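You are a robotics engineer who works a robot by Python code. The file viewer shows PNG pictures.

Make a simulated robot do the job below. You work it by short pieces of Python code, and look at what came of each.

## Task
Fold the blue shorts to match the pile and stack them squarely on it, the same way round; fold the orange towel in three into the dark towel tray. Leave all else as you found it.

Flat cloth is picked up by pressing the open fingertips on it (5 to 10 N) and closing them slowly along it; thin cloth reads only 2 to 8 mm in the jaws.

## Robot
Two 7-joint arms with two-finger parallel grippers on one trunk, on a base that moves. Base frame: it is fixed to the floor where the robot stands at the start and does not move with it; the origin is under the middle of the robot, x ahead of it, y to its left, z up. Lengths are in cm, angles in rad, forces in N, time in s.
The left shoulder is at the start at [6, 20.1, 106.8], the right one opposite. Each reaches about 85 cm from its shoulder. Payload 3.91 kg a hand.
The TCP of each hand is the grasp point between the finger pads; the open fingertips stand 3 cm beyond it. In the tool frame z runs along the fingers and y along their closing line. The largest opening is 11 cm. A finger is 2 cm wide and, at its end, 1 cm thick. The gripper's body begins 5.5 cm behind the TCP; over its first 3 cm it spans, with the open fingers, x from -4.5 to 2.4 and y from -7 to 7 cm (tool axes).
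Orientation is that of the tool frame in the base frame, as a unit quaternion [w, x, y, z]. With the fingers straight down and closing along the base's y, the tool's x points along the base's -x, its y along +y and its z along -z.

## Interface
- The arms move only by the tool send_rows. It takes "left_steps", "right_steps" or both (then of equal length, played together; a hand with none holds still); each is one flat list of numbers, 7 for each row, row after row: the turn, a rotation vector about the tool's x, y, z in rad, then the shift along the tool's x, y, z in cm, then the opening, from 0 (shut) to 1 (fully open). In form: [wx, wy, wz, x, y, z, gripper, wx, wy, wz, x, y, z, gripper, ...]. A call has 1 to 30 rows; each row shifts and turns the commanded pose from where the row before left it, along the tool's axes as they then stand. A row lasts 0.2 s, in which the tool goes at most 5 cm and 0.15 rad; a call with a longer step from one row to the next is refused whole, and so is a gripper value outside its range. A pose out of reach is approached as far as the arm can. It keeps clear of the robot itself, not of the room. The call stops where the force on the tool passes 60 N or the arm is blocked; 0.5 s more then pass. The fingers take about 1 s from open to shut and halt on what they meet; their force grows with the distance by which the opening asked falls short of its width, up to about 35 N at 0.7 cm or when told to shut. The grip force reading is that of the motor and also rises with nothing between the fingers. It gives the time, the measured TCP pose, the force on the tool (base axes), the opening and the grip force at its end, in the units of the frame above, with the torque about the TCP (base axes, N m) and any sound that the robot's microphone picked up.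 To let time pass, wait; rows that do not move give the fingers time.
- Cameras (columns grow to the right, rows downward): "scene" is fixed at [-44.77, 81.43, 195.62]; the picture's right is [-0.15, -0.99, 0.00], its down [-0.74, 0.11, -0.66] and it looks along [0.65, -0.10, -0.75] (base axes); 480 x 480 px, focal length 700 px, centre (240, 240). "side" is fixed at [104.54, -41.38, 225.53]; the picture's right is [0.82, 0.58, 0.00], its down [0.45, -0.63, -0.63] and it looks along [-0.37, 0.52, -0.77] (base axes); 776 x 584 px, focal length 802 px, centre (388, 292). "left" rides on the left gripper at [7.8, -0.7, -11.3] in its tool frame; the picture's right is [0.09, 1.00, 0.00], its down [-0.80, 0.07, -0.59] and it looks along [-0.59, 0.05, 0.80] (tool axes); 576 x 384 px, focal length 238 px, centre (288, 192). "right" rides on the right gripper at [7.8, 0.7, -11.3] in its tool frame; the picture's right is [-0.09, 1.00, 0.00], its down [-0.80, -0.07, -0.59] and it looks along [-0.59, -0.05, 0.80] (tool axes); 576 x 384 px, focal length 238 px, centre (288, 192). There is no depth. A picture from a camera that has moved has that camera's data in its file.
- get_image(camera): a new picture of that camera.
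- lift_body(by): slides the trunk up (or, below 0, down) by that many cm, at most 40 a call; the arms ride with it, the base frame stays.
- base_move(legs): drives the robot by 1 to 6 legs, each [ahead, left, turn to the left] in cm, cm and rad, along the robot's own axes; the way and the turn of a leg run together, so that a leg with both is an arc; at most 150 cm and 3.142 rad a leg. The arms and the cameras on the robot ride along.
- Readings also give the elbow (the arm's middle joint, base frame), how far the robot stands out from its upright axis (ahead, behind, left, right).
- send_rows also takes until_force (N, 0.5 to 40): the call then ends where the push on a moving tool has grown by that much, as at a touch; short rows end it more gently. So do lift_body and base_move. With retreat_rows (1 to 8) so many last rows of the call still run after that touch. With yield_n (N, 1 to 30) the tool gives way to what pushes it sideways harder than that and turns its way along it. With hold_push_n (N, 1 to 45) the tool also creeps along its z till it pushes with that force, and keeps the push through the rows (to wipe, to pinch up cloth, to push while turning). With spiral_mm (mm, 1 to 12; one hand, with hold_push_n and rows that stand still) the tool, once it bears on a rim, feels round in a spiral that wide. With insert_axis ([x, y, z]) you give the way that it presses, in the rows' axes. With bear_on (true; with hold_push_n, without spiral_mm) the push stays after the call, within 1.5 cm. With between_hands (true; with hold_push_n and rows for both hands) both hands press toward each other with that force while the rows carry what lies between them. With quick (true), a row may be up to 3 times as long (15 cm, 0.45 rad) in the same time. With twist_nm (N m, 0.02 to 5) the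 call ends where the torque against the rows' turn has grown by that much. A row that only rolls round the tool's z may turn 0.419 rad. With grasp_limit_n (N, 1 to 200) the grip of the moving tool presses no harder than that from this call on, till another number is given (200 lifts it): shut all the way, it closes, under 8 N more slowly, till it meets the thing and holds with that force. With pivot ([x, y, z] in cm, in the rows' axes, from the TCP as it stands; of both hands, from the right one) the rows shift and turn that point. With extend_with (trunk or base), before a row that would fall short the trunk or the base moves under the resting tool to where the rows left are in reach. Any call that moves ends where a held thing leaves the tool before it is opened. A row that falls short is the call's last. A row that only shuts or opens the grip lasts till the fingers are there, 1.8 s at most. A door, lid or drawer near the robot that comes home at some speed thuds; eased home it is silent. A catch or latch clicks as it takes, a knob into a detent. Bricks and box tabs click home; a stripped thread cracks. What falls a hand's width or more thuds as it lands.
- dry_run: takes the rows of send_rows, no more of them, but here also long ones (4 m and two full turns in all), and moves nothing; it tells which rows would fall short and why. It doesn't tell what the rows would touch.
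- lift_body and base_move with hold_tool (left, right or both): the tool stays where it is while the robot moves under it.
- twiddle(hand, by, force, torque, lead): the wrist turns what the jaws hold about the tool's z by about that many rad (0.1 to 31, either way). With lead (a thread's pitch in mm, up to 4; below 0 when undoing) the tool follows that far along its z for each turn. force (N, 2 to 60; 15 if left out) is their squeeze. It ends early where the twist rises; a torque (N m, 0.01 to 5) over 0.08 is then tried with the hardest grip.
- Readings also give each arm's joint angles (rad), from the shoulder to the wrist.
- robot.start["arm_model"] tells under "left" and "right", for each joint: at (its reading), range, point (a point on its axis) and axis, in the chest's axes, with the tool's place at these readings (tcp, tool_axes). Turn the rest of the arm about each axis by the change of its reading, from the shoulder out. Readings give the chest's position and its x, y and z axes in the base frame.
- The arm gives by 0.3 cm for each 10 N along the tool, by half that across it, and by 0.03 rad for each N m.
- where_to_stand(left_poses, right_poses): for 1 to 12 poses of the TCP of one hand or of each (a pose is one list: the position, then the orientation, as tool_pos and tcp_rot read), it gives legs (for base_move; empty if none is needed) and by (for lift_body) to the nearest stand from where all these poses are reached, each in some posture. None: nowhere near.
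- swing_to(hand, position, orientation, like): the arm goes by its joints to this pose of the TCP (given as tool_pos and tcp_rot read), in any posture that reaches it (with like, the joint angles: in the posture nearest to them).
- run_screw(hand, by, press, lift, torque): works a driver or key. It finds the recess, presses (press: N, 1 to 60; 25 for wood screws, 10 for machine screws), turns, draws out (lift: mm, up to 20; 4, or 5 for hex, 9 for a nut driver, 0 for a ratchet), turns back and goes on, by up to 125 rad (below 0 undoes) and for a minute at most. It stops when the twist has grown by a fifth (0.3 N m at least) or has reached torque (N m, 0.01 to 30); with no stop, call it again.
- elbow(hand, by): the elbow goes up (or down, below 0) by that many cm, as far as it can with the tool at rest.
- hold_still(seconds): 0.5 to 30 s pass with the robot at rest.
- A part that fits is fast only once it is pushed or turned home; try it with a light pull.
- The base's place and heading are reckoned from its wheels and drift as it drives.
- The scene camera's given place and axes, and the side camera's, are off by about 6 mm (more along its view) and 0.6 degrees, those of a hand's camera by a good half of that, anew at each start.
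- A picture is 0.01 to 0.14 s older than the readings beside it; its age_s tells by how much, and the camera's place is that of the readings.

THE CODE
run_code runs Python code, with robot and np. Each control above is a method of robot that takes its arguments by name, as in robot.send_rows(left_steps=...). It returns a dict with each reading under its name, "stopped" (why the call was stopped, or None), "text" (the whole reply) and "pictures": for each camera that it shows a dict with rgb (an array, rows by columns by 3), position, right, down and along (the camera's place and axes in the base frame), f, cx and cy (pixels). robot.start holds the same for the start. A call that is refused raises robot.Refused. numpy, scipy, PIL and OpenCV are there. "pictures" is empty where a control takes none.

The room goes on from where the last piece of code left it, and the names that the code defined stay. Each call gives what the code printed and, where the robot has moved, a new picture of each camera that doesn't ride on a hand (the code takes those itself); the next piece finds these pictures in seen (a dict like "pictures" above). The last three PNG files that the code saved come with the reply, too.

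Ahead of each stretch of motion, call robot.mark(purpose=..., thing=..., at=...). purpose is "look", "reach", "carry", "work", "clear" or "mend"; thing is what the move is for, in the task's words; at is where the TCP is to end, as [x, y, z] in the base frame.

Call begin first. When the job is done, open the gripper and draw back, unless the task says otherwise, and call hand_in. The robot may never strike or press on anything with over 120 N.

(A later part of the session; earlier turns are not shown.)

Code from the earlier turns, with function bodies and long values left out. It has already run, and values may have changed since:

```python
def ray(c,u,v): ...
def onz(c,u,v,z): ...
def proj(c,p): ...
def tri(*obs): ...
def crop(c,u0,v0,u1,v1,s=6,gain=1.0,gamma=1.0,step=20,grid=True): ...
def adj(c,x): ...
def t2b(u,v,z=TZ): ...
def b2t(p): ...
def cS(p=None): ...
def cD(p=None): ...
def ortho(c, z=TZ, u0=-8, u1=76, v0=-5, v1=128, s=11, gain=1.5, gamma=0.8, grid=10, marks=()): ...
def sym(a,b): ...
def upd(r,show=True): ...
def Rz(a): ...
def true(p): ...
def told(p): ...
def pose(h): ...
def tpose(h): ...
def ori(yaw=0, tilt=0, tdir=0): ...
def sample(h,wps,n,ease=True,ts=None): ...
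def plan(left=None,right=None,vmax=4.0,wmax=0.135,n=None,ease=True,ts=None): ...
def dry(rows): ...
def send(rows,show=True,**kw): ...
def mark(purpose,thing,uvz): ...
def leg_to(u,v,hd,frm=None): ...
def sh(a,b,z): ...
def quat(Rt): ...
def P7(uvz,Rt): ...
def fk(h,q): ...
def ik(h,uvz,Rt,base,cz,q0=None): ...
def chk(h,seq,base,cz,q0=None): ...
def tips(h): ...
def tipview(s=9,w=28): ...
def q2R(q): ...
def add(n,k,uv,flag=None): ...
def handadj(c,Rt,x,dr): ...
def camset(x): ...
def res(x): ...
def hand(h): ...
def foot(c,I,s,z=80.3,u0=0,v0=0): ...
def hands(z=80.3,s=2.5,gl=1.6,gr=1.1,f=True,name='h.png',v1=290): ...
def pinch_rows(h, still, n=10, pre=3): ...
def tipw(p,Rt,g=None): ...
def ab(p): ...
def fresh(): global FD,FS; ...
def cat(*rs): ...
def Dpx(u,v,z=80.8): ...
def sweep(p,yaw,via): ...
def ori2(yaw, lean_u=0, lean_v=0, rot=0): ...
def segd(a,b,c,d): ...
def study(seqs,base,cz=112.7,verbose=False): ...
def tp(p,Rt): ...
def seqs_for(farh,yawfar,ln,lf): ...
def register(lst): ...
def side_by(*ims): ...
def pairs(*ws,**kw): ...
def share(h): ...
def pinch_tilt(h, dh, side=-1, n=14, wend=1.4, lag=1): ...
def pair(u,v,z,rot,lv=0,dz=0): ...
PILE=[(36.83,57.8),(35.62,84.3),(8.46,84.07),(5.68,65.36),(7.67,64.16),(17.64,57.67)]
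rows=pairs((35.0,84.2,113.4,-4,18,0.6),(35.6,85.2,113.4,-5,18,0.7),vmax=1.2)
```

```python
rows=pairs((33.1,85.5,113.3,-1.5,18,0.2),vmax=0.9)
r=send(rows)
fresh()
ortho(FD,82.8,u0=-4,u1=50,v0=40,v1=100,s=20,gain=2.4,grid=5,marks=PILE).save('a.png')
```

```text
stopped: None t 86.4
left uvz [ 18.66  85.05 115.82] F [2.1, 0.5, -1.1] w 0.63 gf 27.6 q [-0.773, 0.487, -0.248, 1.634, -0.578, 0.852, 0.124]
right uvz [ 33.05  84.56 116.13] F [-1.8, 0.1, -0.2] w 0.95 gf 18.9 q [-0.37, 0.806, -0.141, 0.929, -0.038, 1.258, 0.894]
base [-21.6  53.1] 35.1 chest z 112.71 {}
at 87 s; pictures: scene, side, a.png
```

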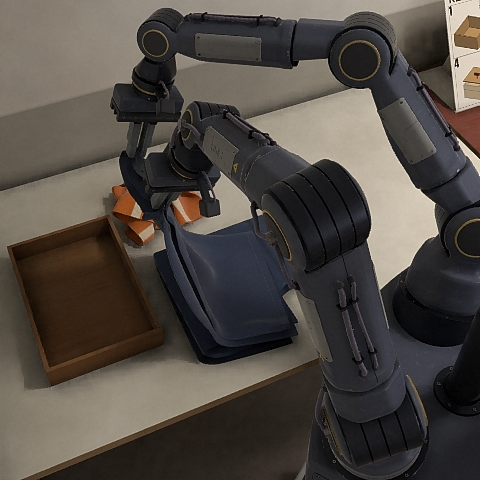

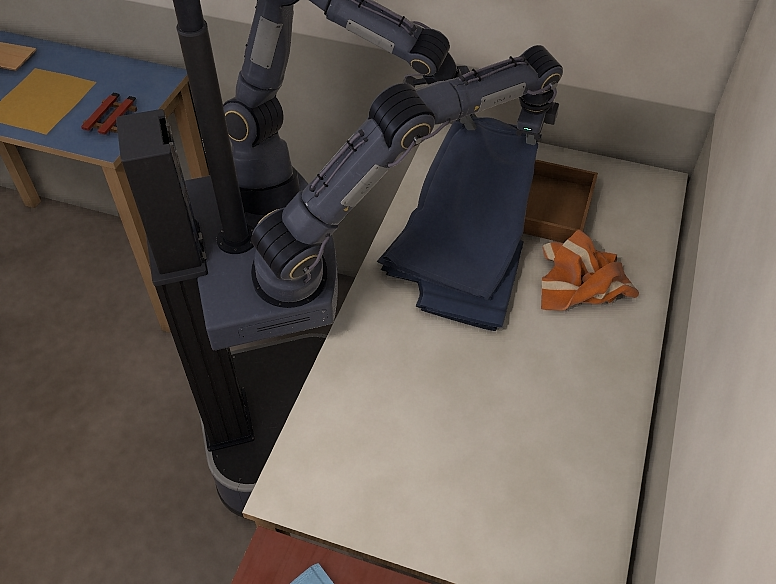

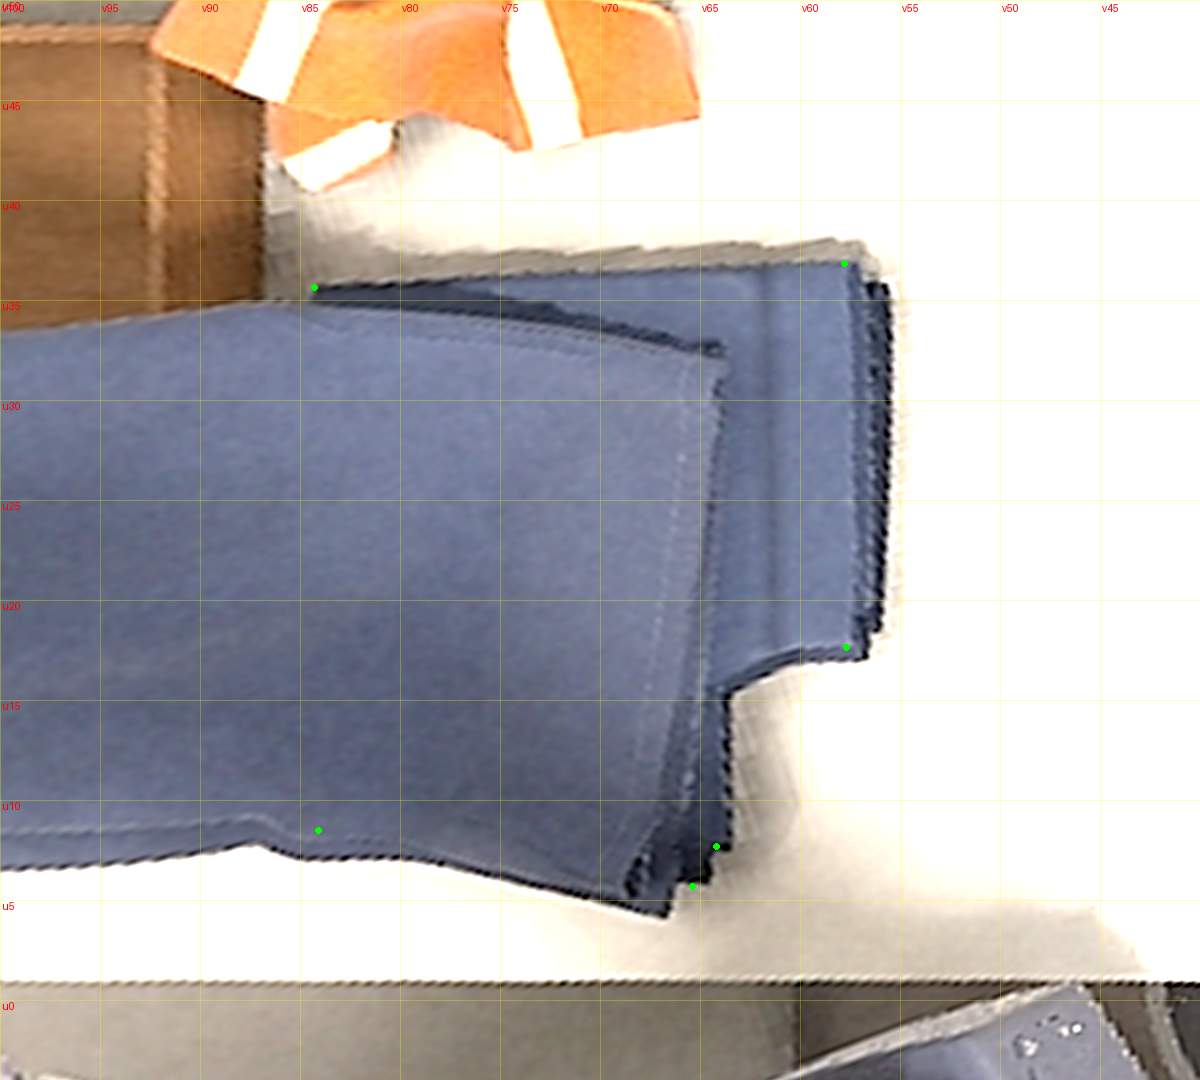

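```python
rows=pairs((31.6,85.9,113.3,0.8,18,-0.1),vmax=0.8)
r=send(rows)
fresh()
ortho(FD,82.8,u0=-4,u1=50,v0=40,v1=100,s=20,gain=2.4,grid=5,marks=PILE).save('a.png')
```

```text
stopped: None t 87.6
left uvz [ 17.31  84.9  115.56] F [1.2, 0.4, -1.1] w 0.63 gf 28.3 q [-0.798, 0.463, -0.265, 1.679, -0.593, 0.855, 0.182]
right uvz [ 31.57  85.04 116.13] F [-0.8, 0.0, -0.6] w 0.95 gf 18.8 q [-0.391, 0.796, -0.133, 0.958, -0.045, 1.251, 0.88]
base [-21.6  53.1] 35.1 chest z 112.71 {}
at 88 s; pictures: scene, side, a.png
```

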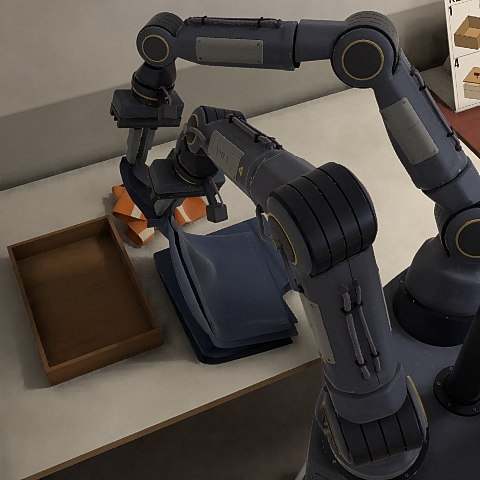

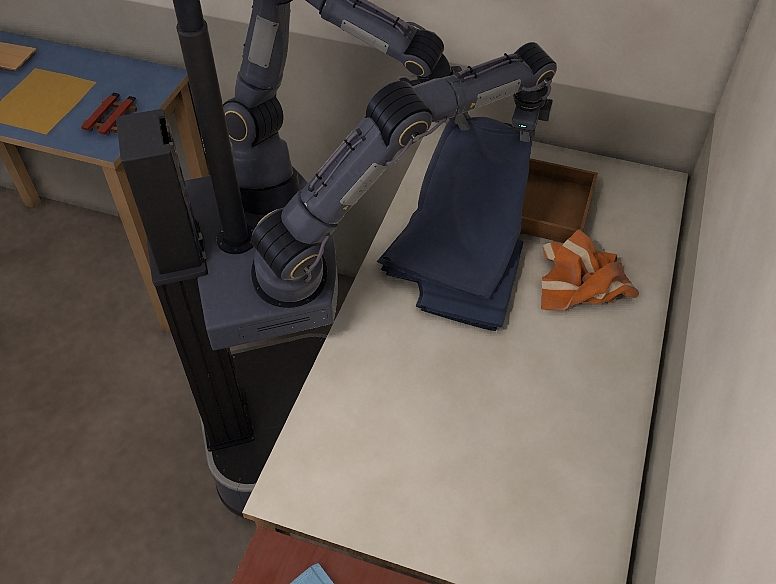

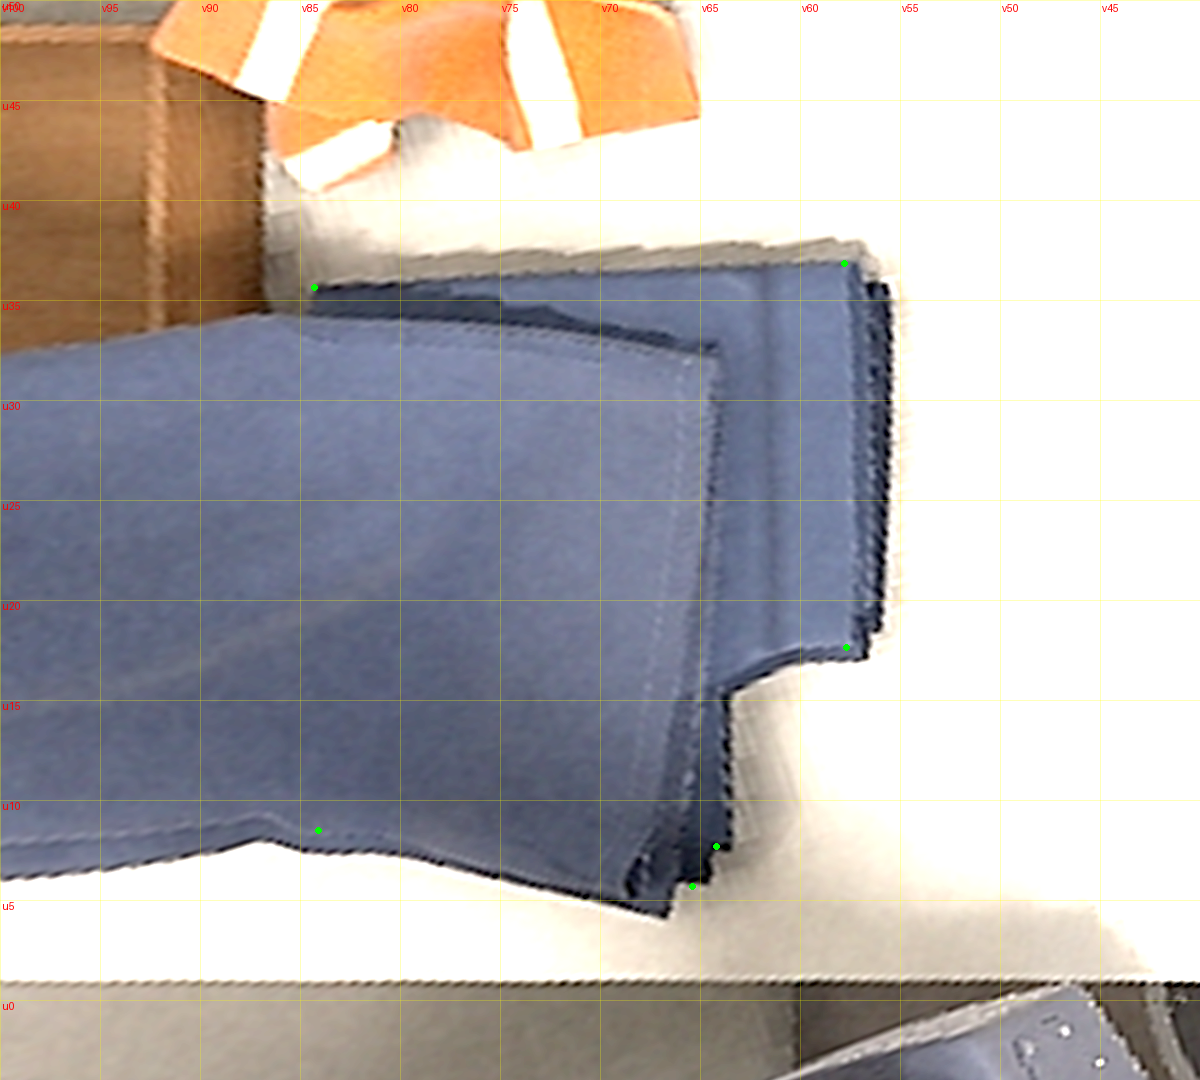

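```python
rows=pairs((31.6,87.4,113.4,2,18,-0.3),(32.6,87.8,110,1,19,0),(34.4,86.8,104,0,22,0.3),vmax=1.5,ts=[0.25,0.55,1])
dry(rows)
mark('work','blue shorts',(34.7,62,87.5))
r=send(rows)
fresh()
ortho(FD,83.2,u0=-4,u1=50,v0=40,v1=100,s=20,gain=2.4,grid=5,marks=PILE).save('a.png')
crop(FS,110,130,330,380,s=5,gain=2.2,gamma=0.8).save('b.png')
```

```text
13 rows; every row is in reach
stopped: None t 91.1
left uvz [ 20.06  85.75 106.6 ] F [2.1, 1.3, -0.4] w 0.63 gf 27.1 q [-0.801, 0.677, -0.354, 1.728, -0.728, 0.609, 0.346]
right uvz [ 34.41  85.64 106.8 ] F [-2.7, -0.6, 0.0] w 0.68 gf 18.7 q [-0.272, 0.887, -0.099, 1.073, 0.005, 0.977, 0.784]
base [-21.6  53.1] 35.1 chest z 112.71 {}
at 91 s; pictures: scene, side, a.png, b.png
```

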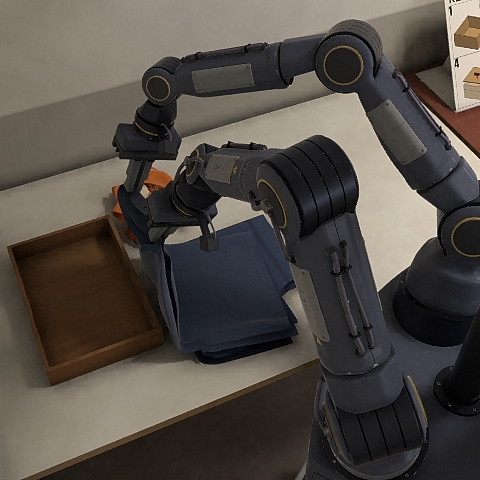

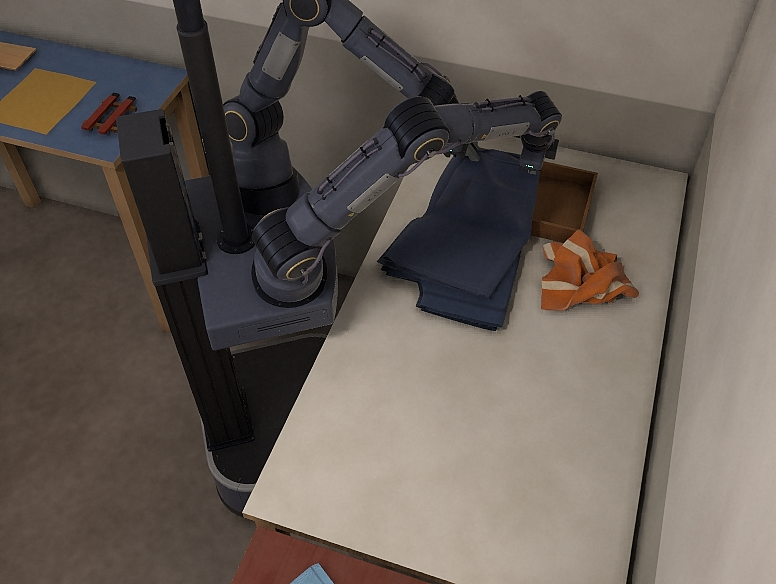

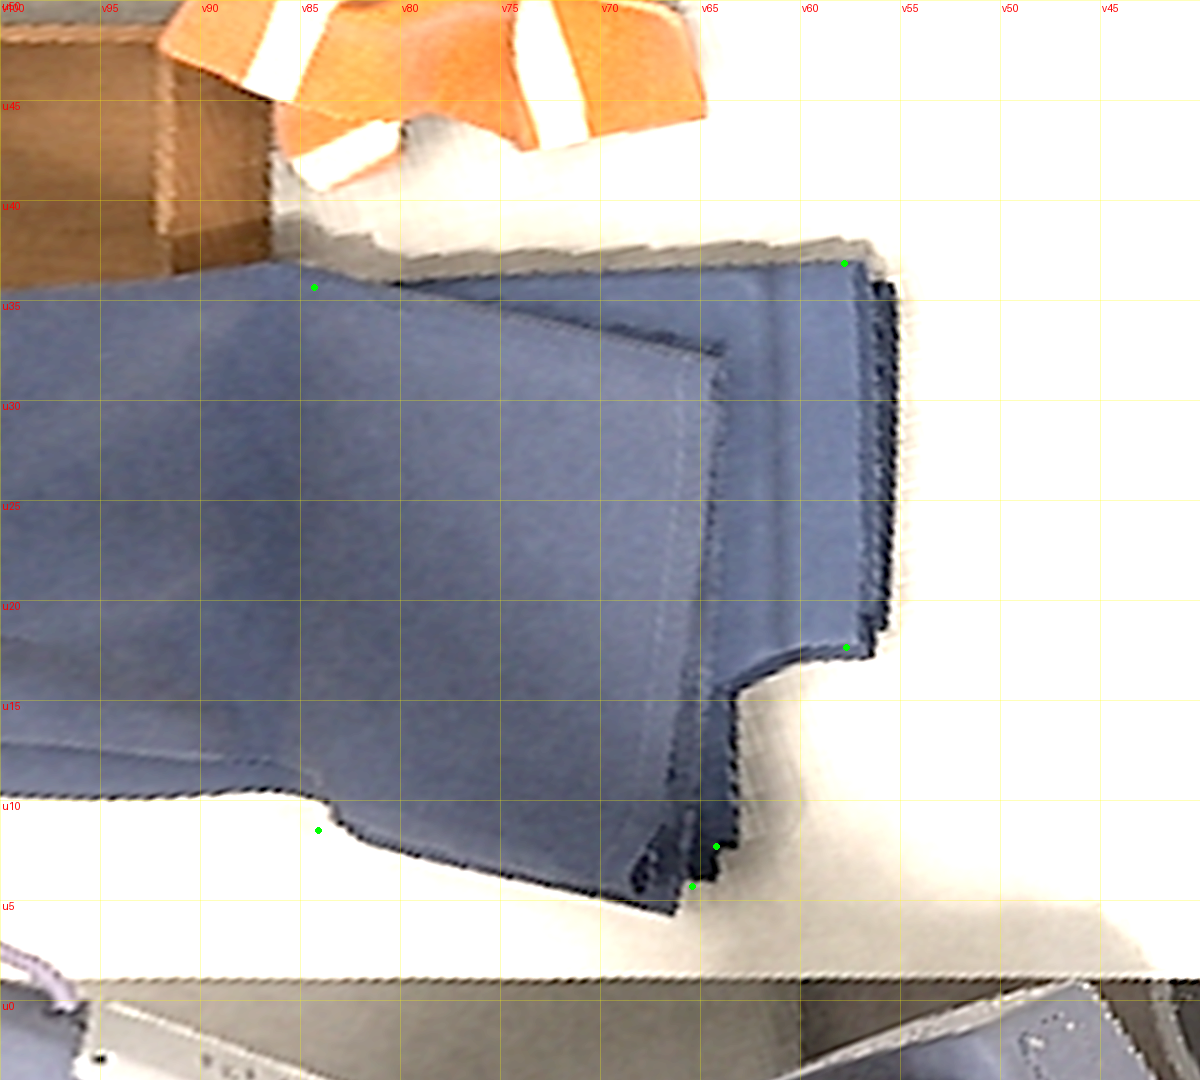

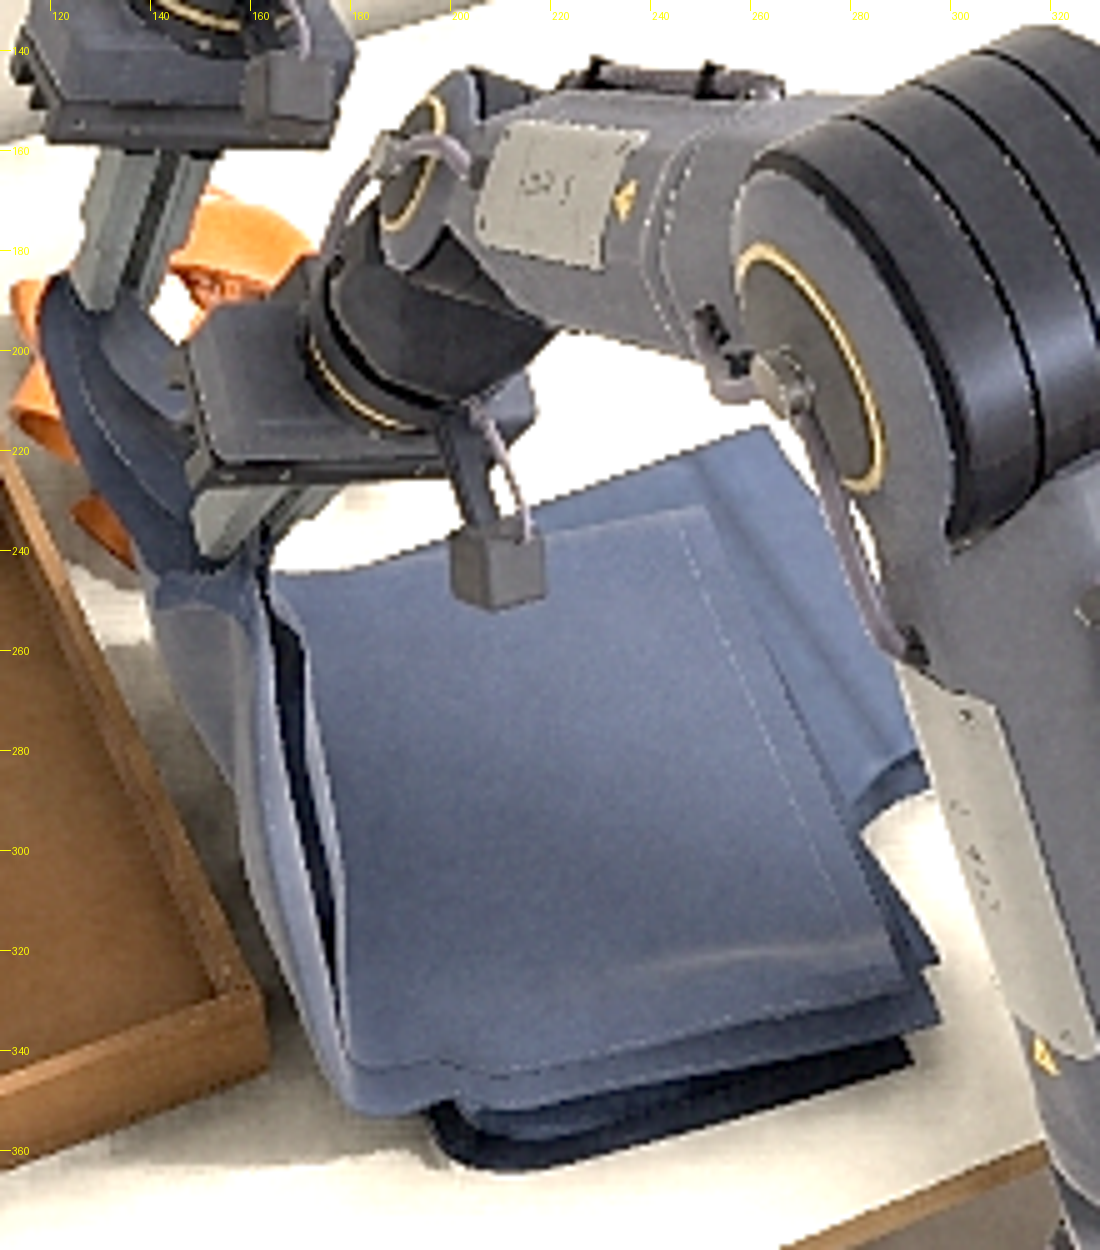

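```python
rows=pairs((34.6,79,98.8,0,28,0.3),(34.7,69,90.2,0,35,0.3),(34.7,63.6,85.6,0,38,0.5),vmax=2.0)
dry(rows)
r=send(rows)
fresh();hands(f=False)
ortho(FD,84,u0=-4,u1=50,v0=40,v1=100,s=20,gain=2.4,grid=5,marks=PILE).save('a.png')
crop(FS,110,130,330,380,s=5,gain=2.2,gamma=0.8).save('b.png')
```

```text
20 rows; every row is in reach
stopped: None t 95.8
left uvz [20.34 61.88 87.9 ] F [2.2, 1.6, 1.1] w 0.63 gf 27.9 q [-1.368, 1.442, -0.405, 1.491, -0.744, 0.723, 1.059]
right uvz [34.73 61.61 87.96] F [-2.2, 0.3, 0.4] w 0.68 gf 18.2 q [0.724, 0.843, 0.387, 1.763, 0.208, 0.349, -0.138]
base [-21.6  53.1] 35.1 chest z 112.72 {}
at 96 s; pictures: scene, side, h.png, a.png, b.png
```

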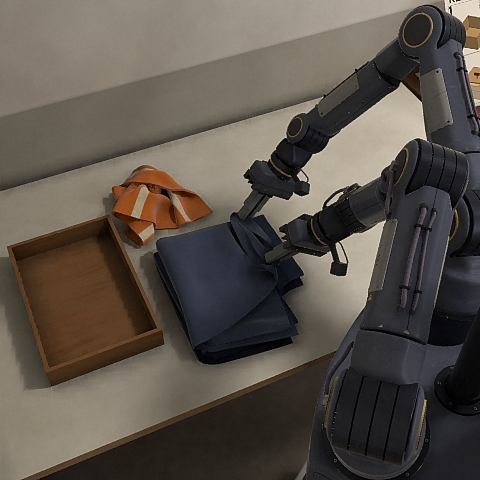

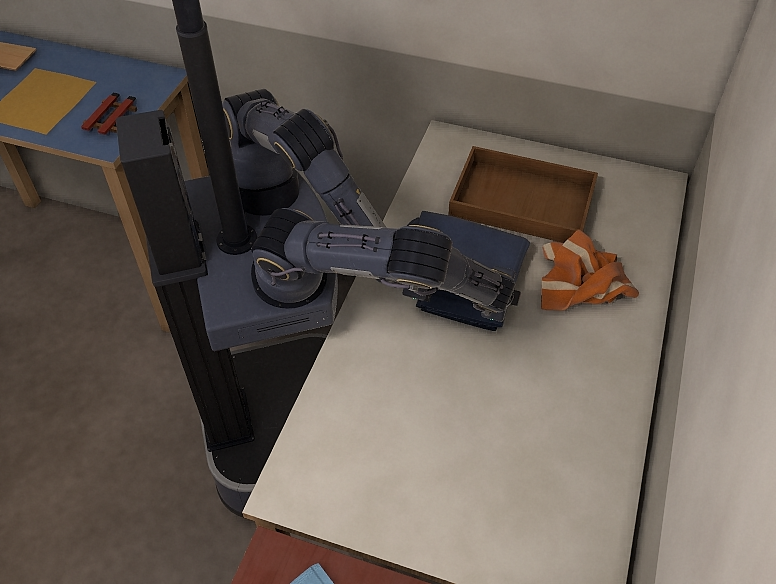

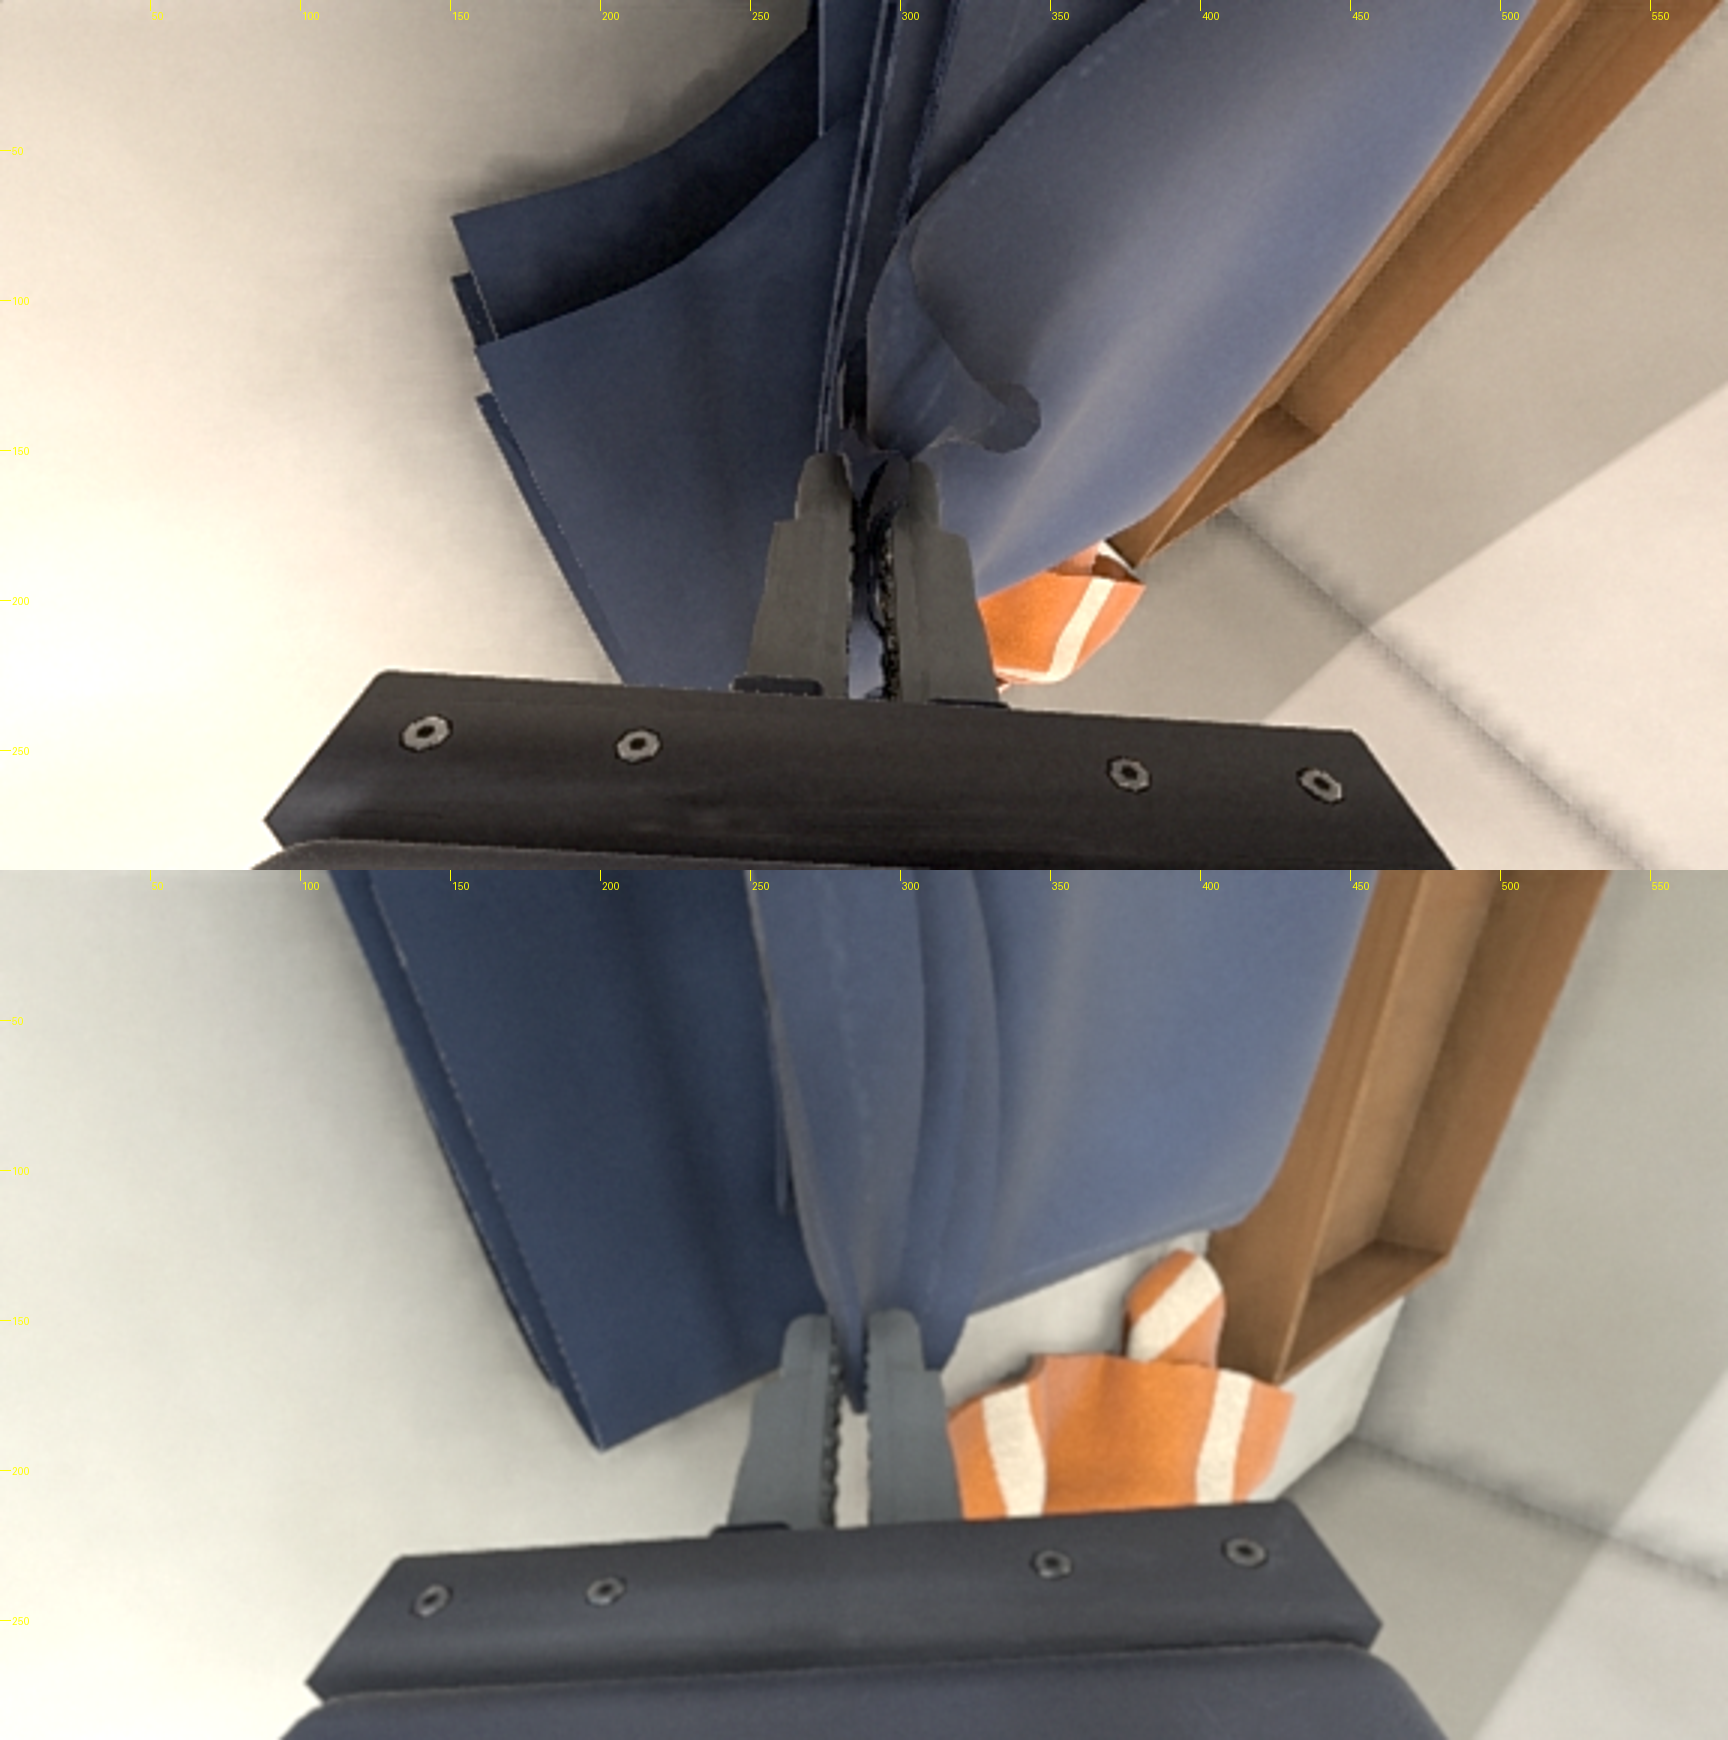

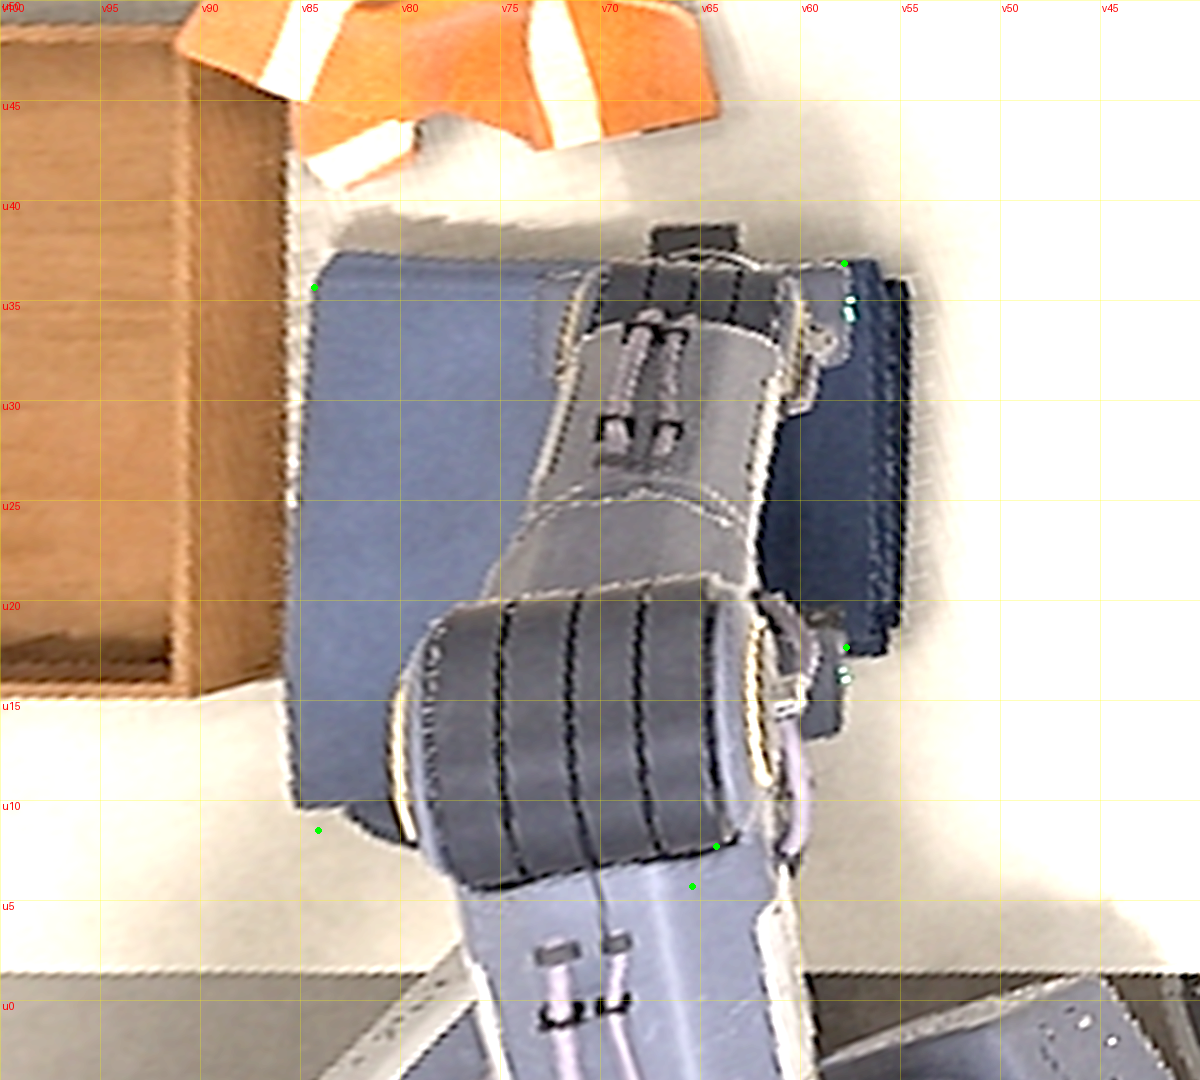

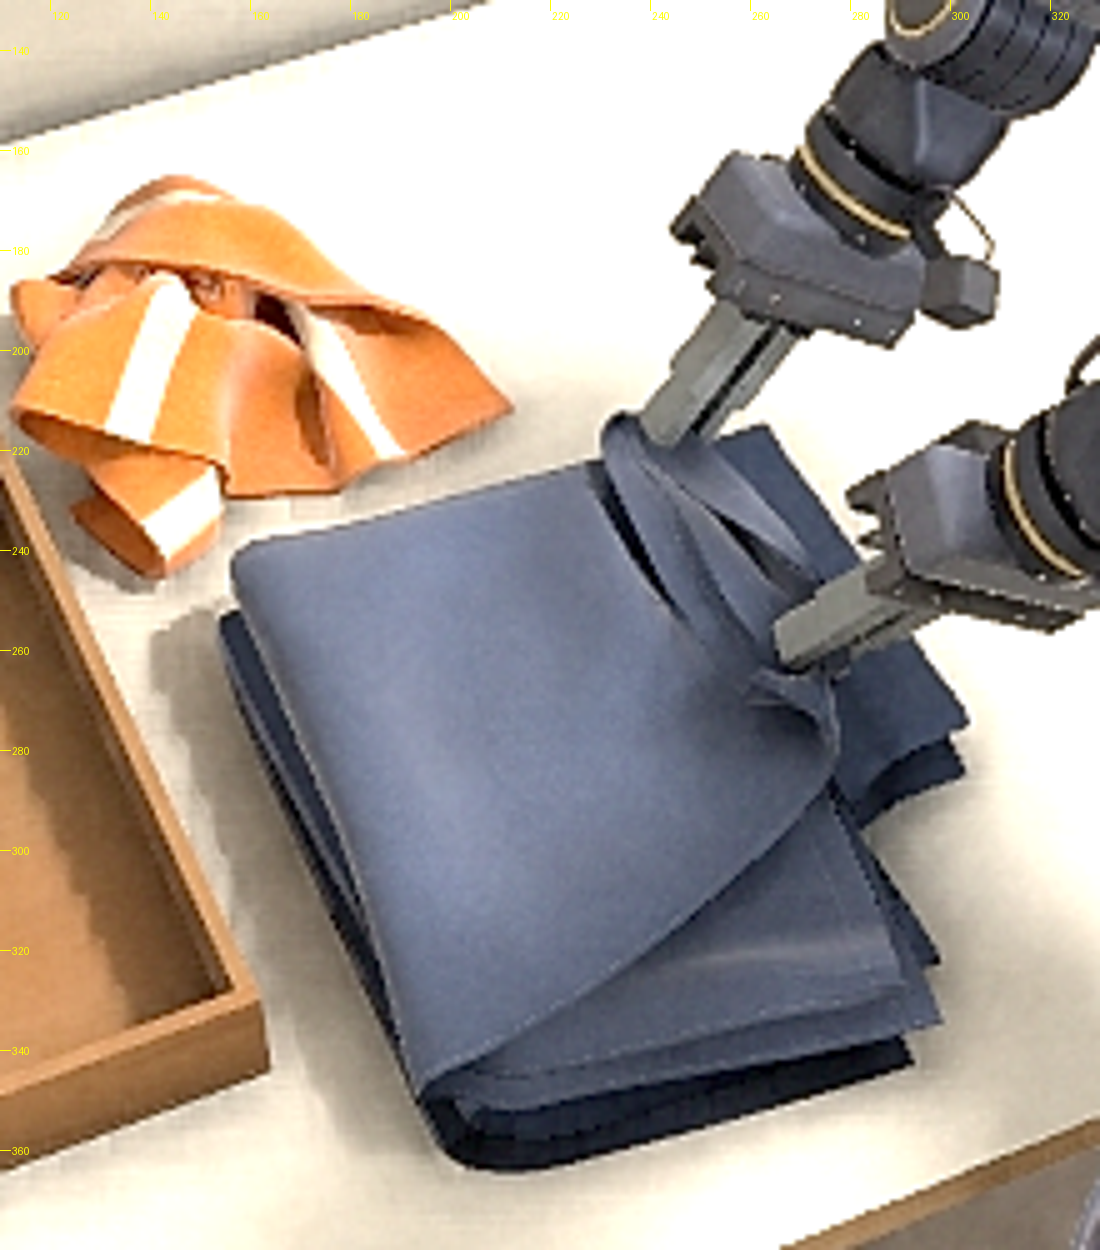

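```python
def pairg(*ws,**kw):
    W=[pair(*w[:6]) for w in ws]
    return plan(left=[(a[0][0],a[0][1],w[6]) for a,w in zip(W,ws)],right=[(a[1][0],a[1][1],w[6]) for a,w in zip(W,ws)],**kw)
rows=pairg((34.7,63.4,85.9,0,37,0.5,3/11),(34.7,63.2,86.0,0,35,0.5,3.3/11),(34.7,62.2,88.0,0,22,0.5,0.5),(34.7,64,90,0,5,0.5,0.7),ts=[0.18,0.36,0.68,1],n=13,ease=False)
dry(rows)
mark('clear','blue shorts',(34.7,64,93))
r=send(rows)
fresh();hands(f=False)
crop(FS,110,130,330,380,s=5,gain=2.2,gamma=0.8).save('b.png')
```

```text
13 rows; every row is in reach
stopped: None t 99.7
left uvz [20.38 63.79 92.94] F [0.4, 0.7, 0.4] w 7.72 gf 0.0 q [-1.011, 1.052, -0.215, 1.733, -0.675, 0.354, 0.85]
right uvz [34.71 63.92 92.99] F [-0.3, 0.4, -0.3] w 7.72 gf 0.0 q [-0.119, 0.777, -0.309, 1.609, -0.094, 0.7, 0.579]
base [-21.6  53.1] 35.1 chest z 112.71 {}
at 100 s; pictures: scene, side, h.png, b.png
```

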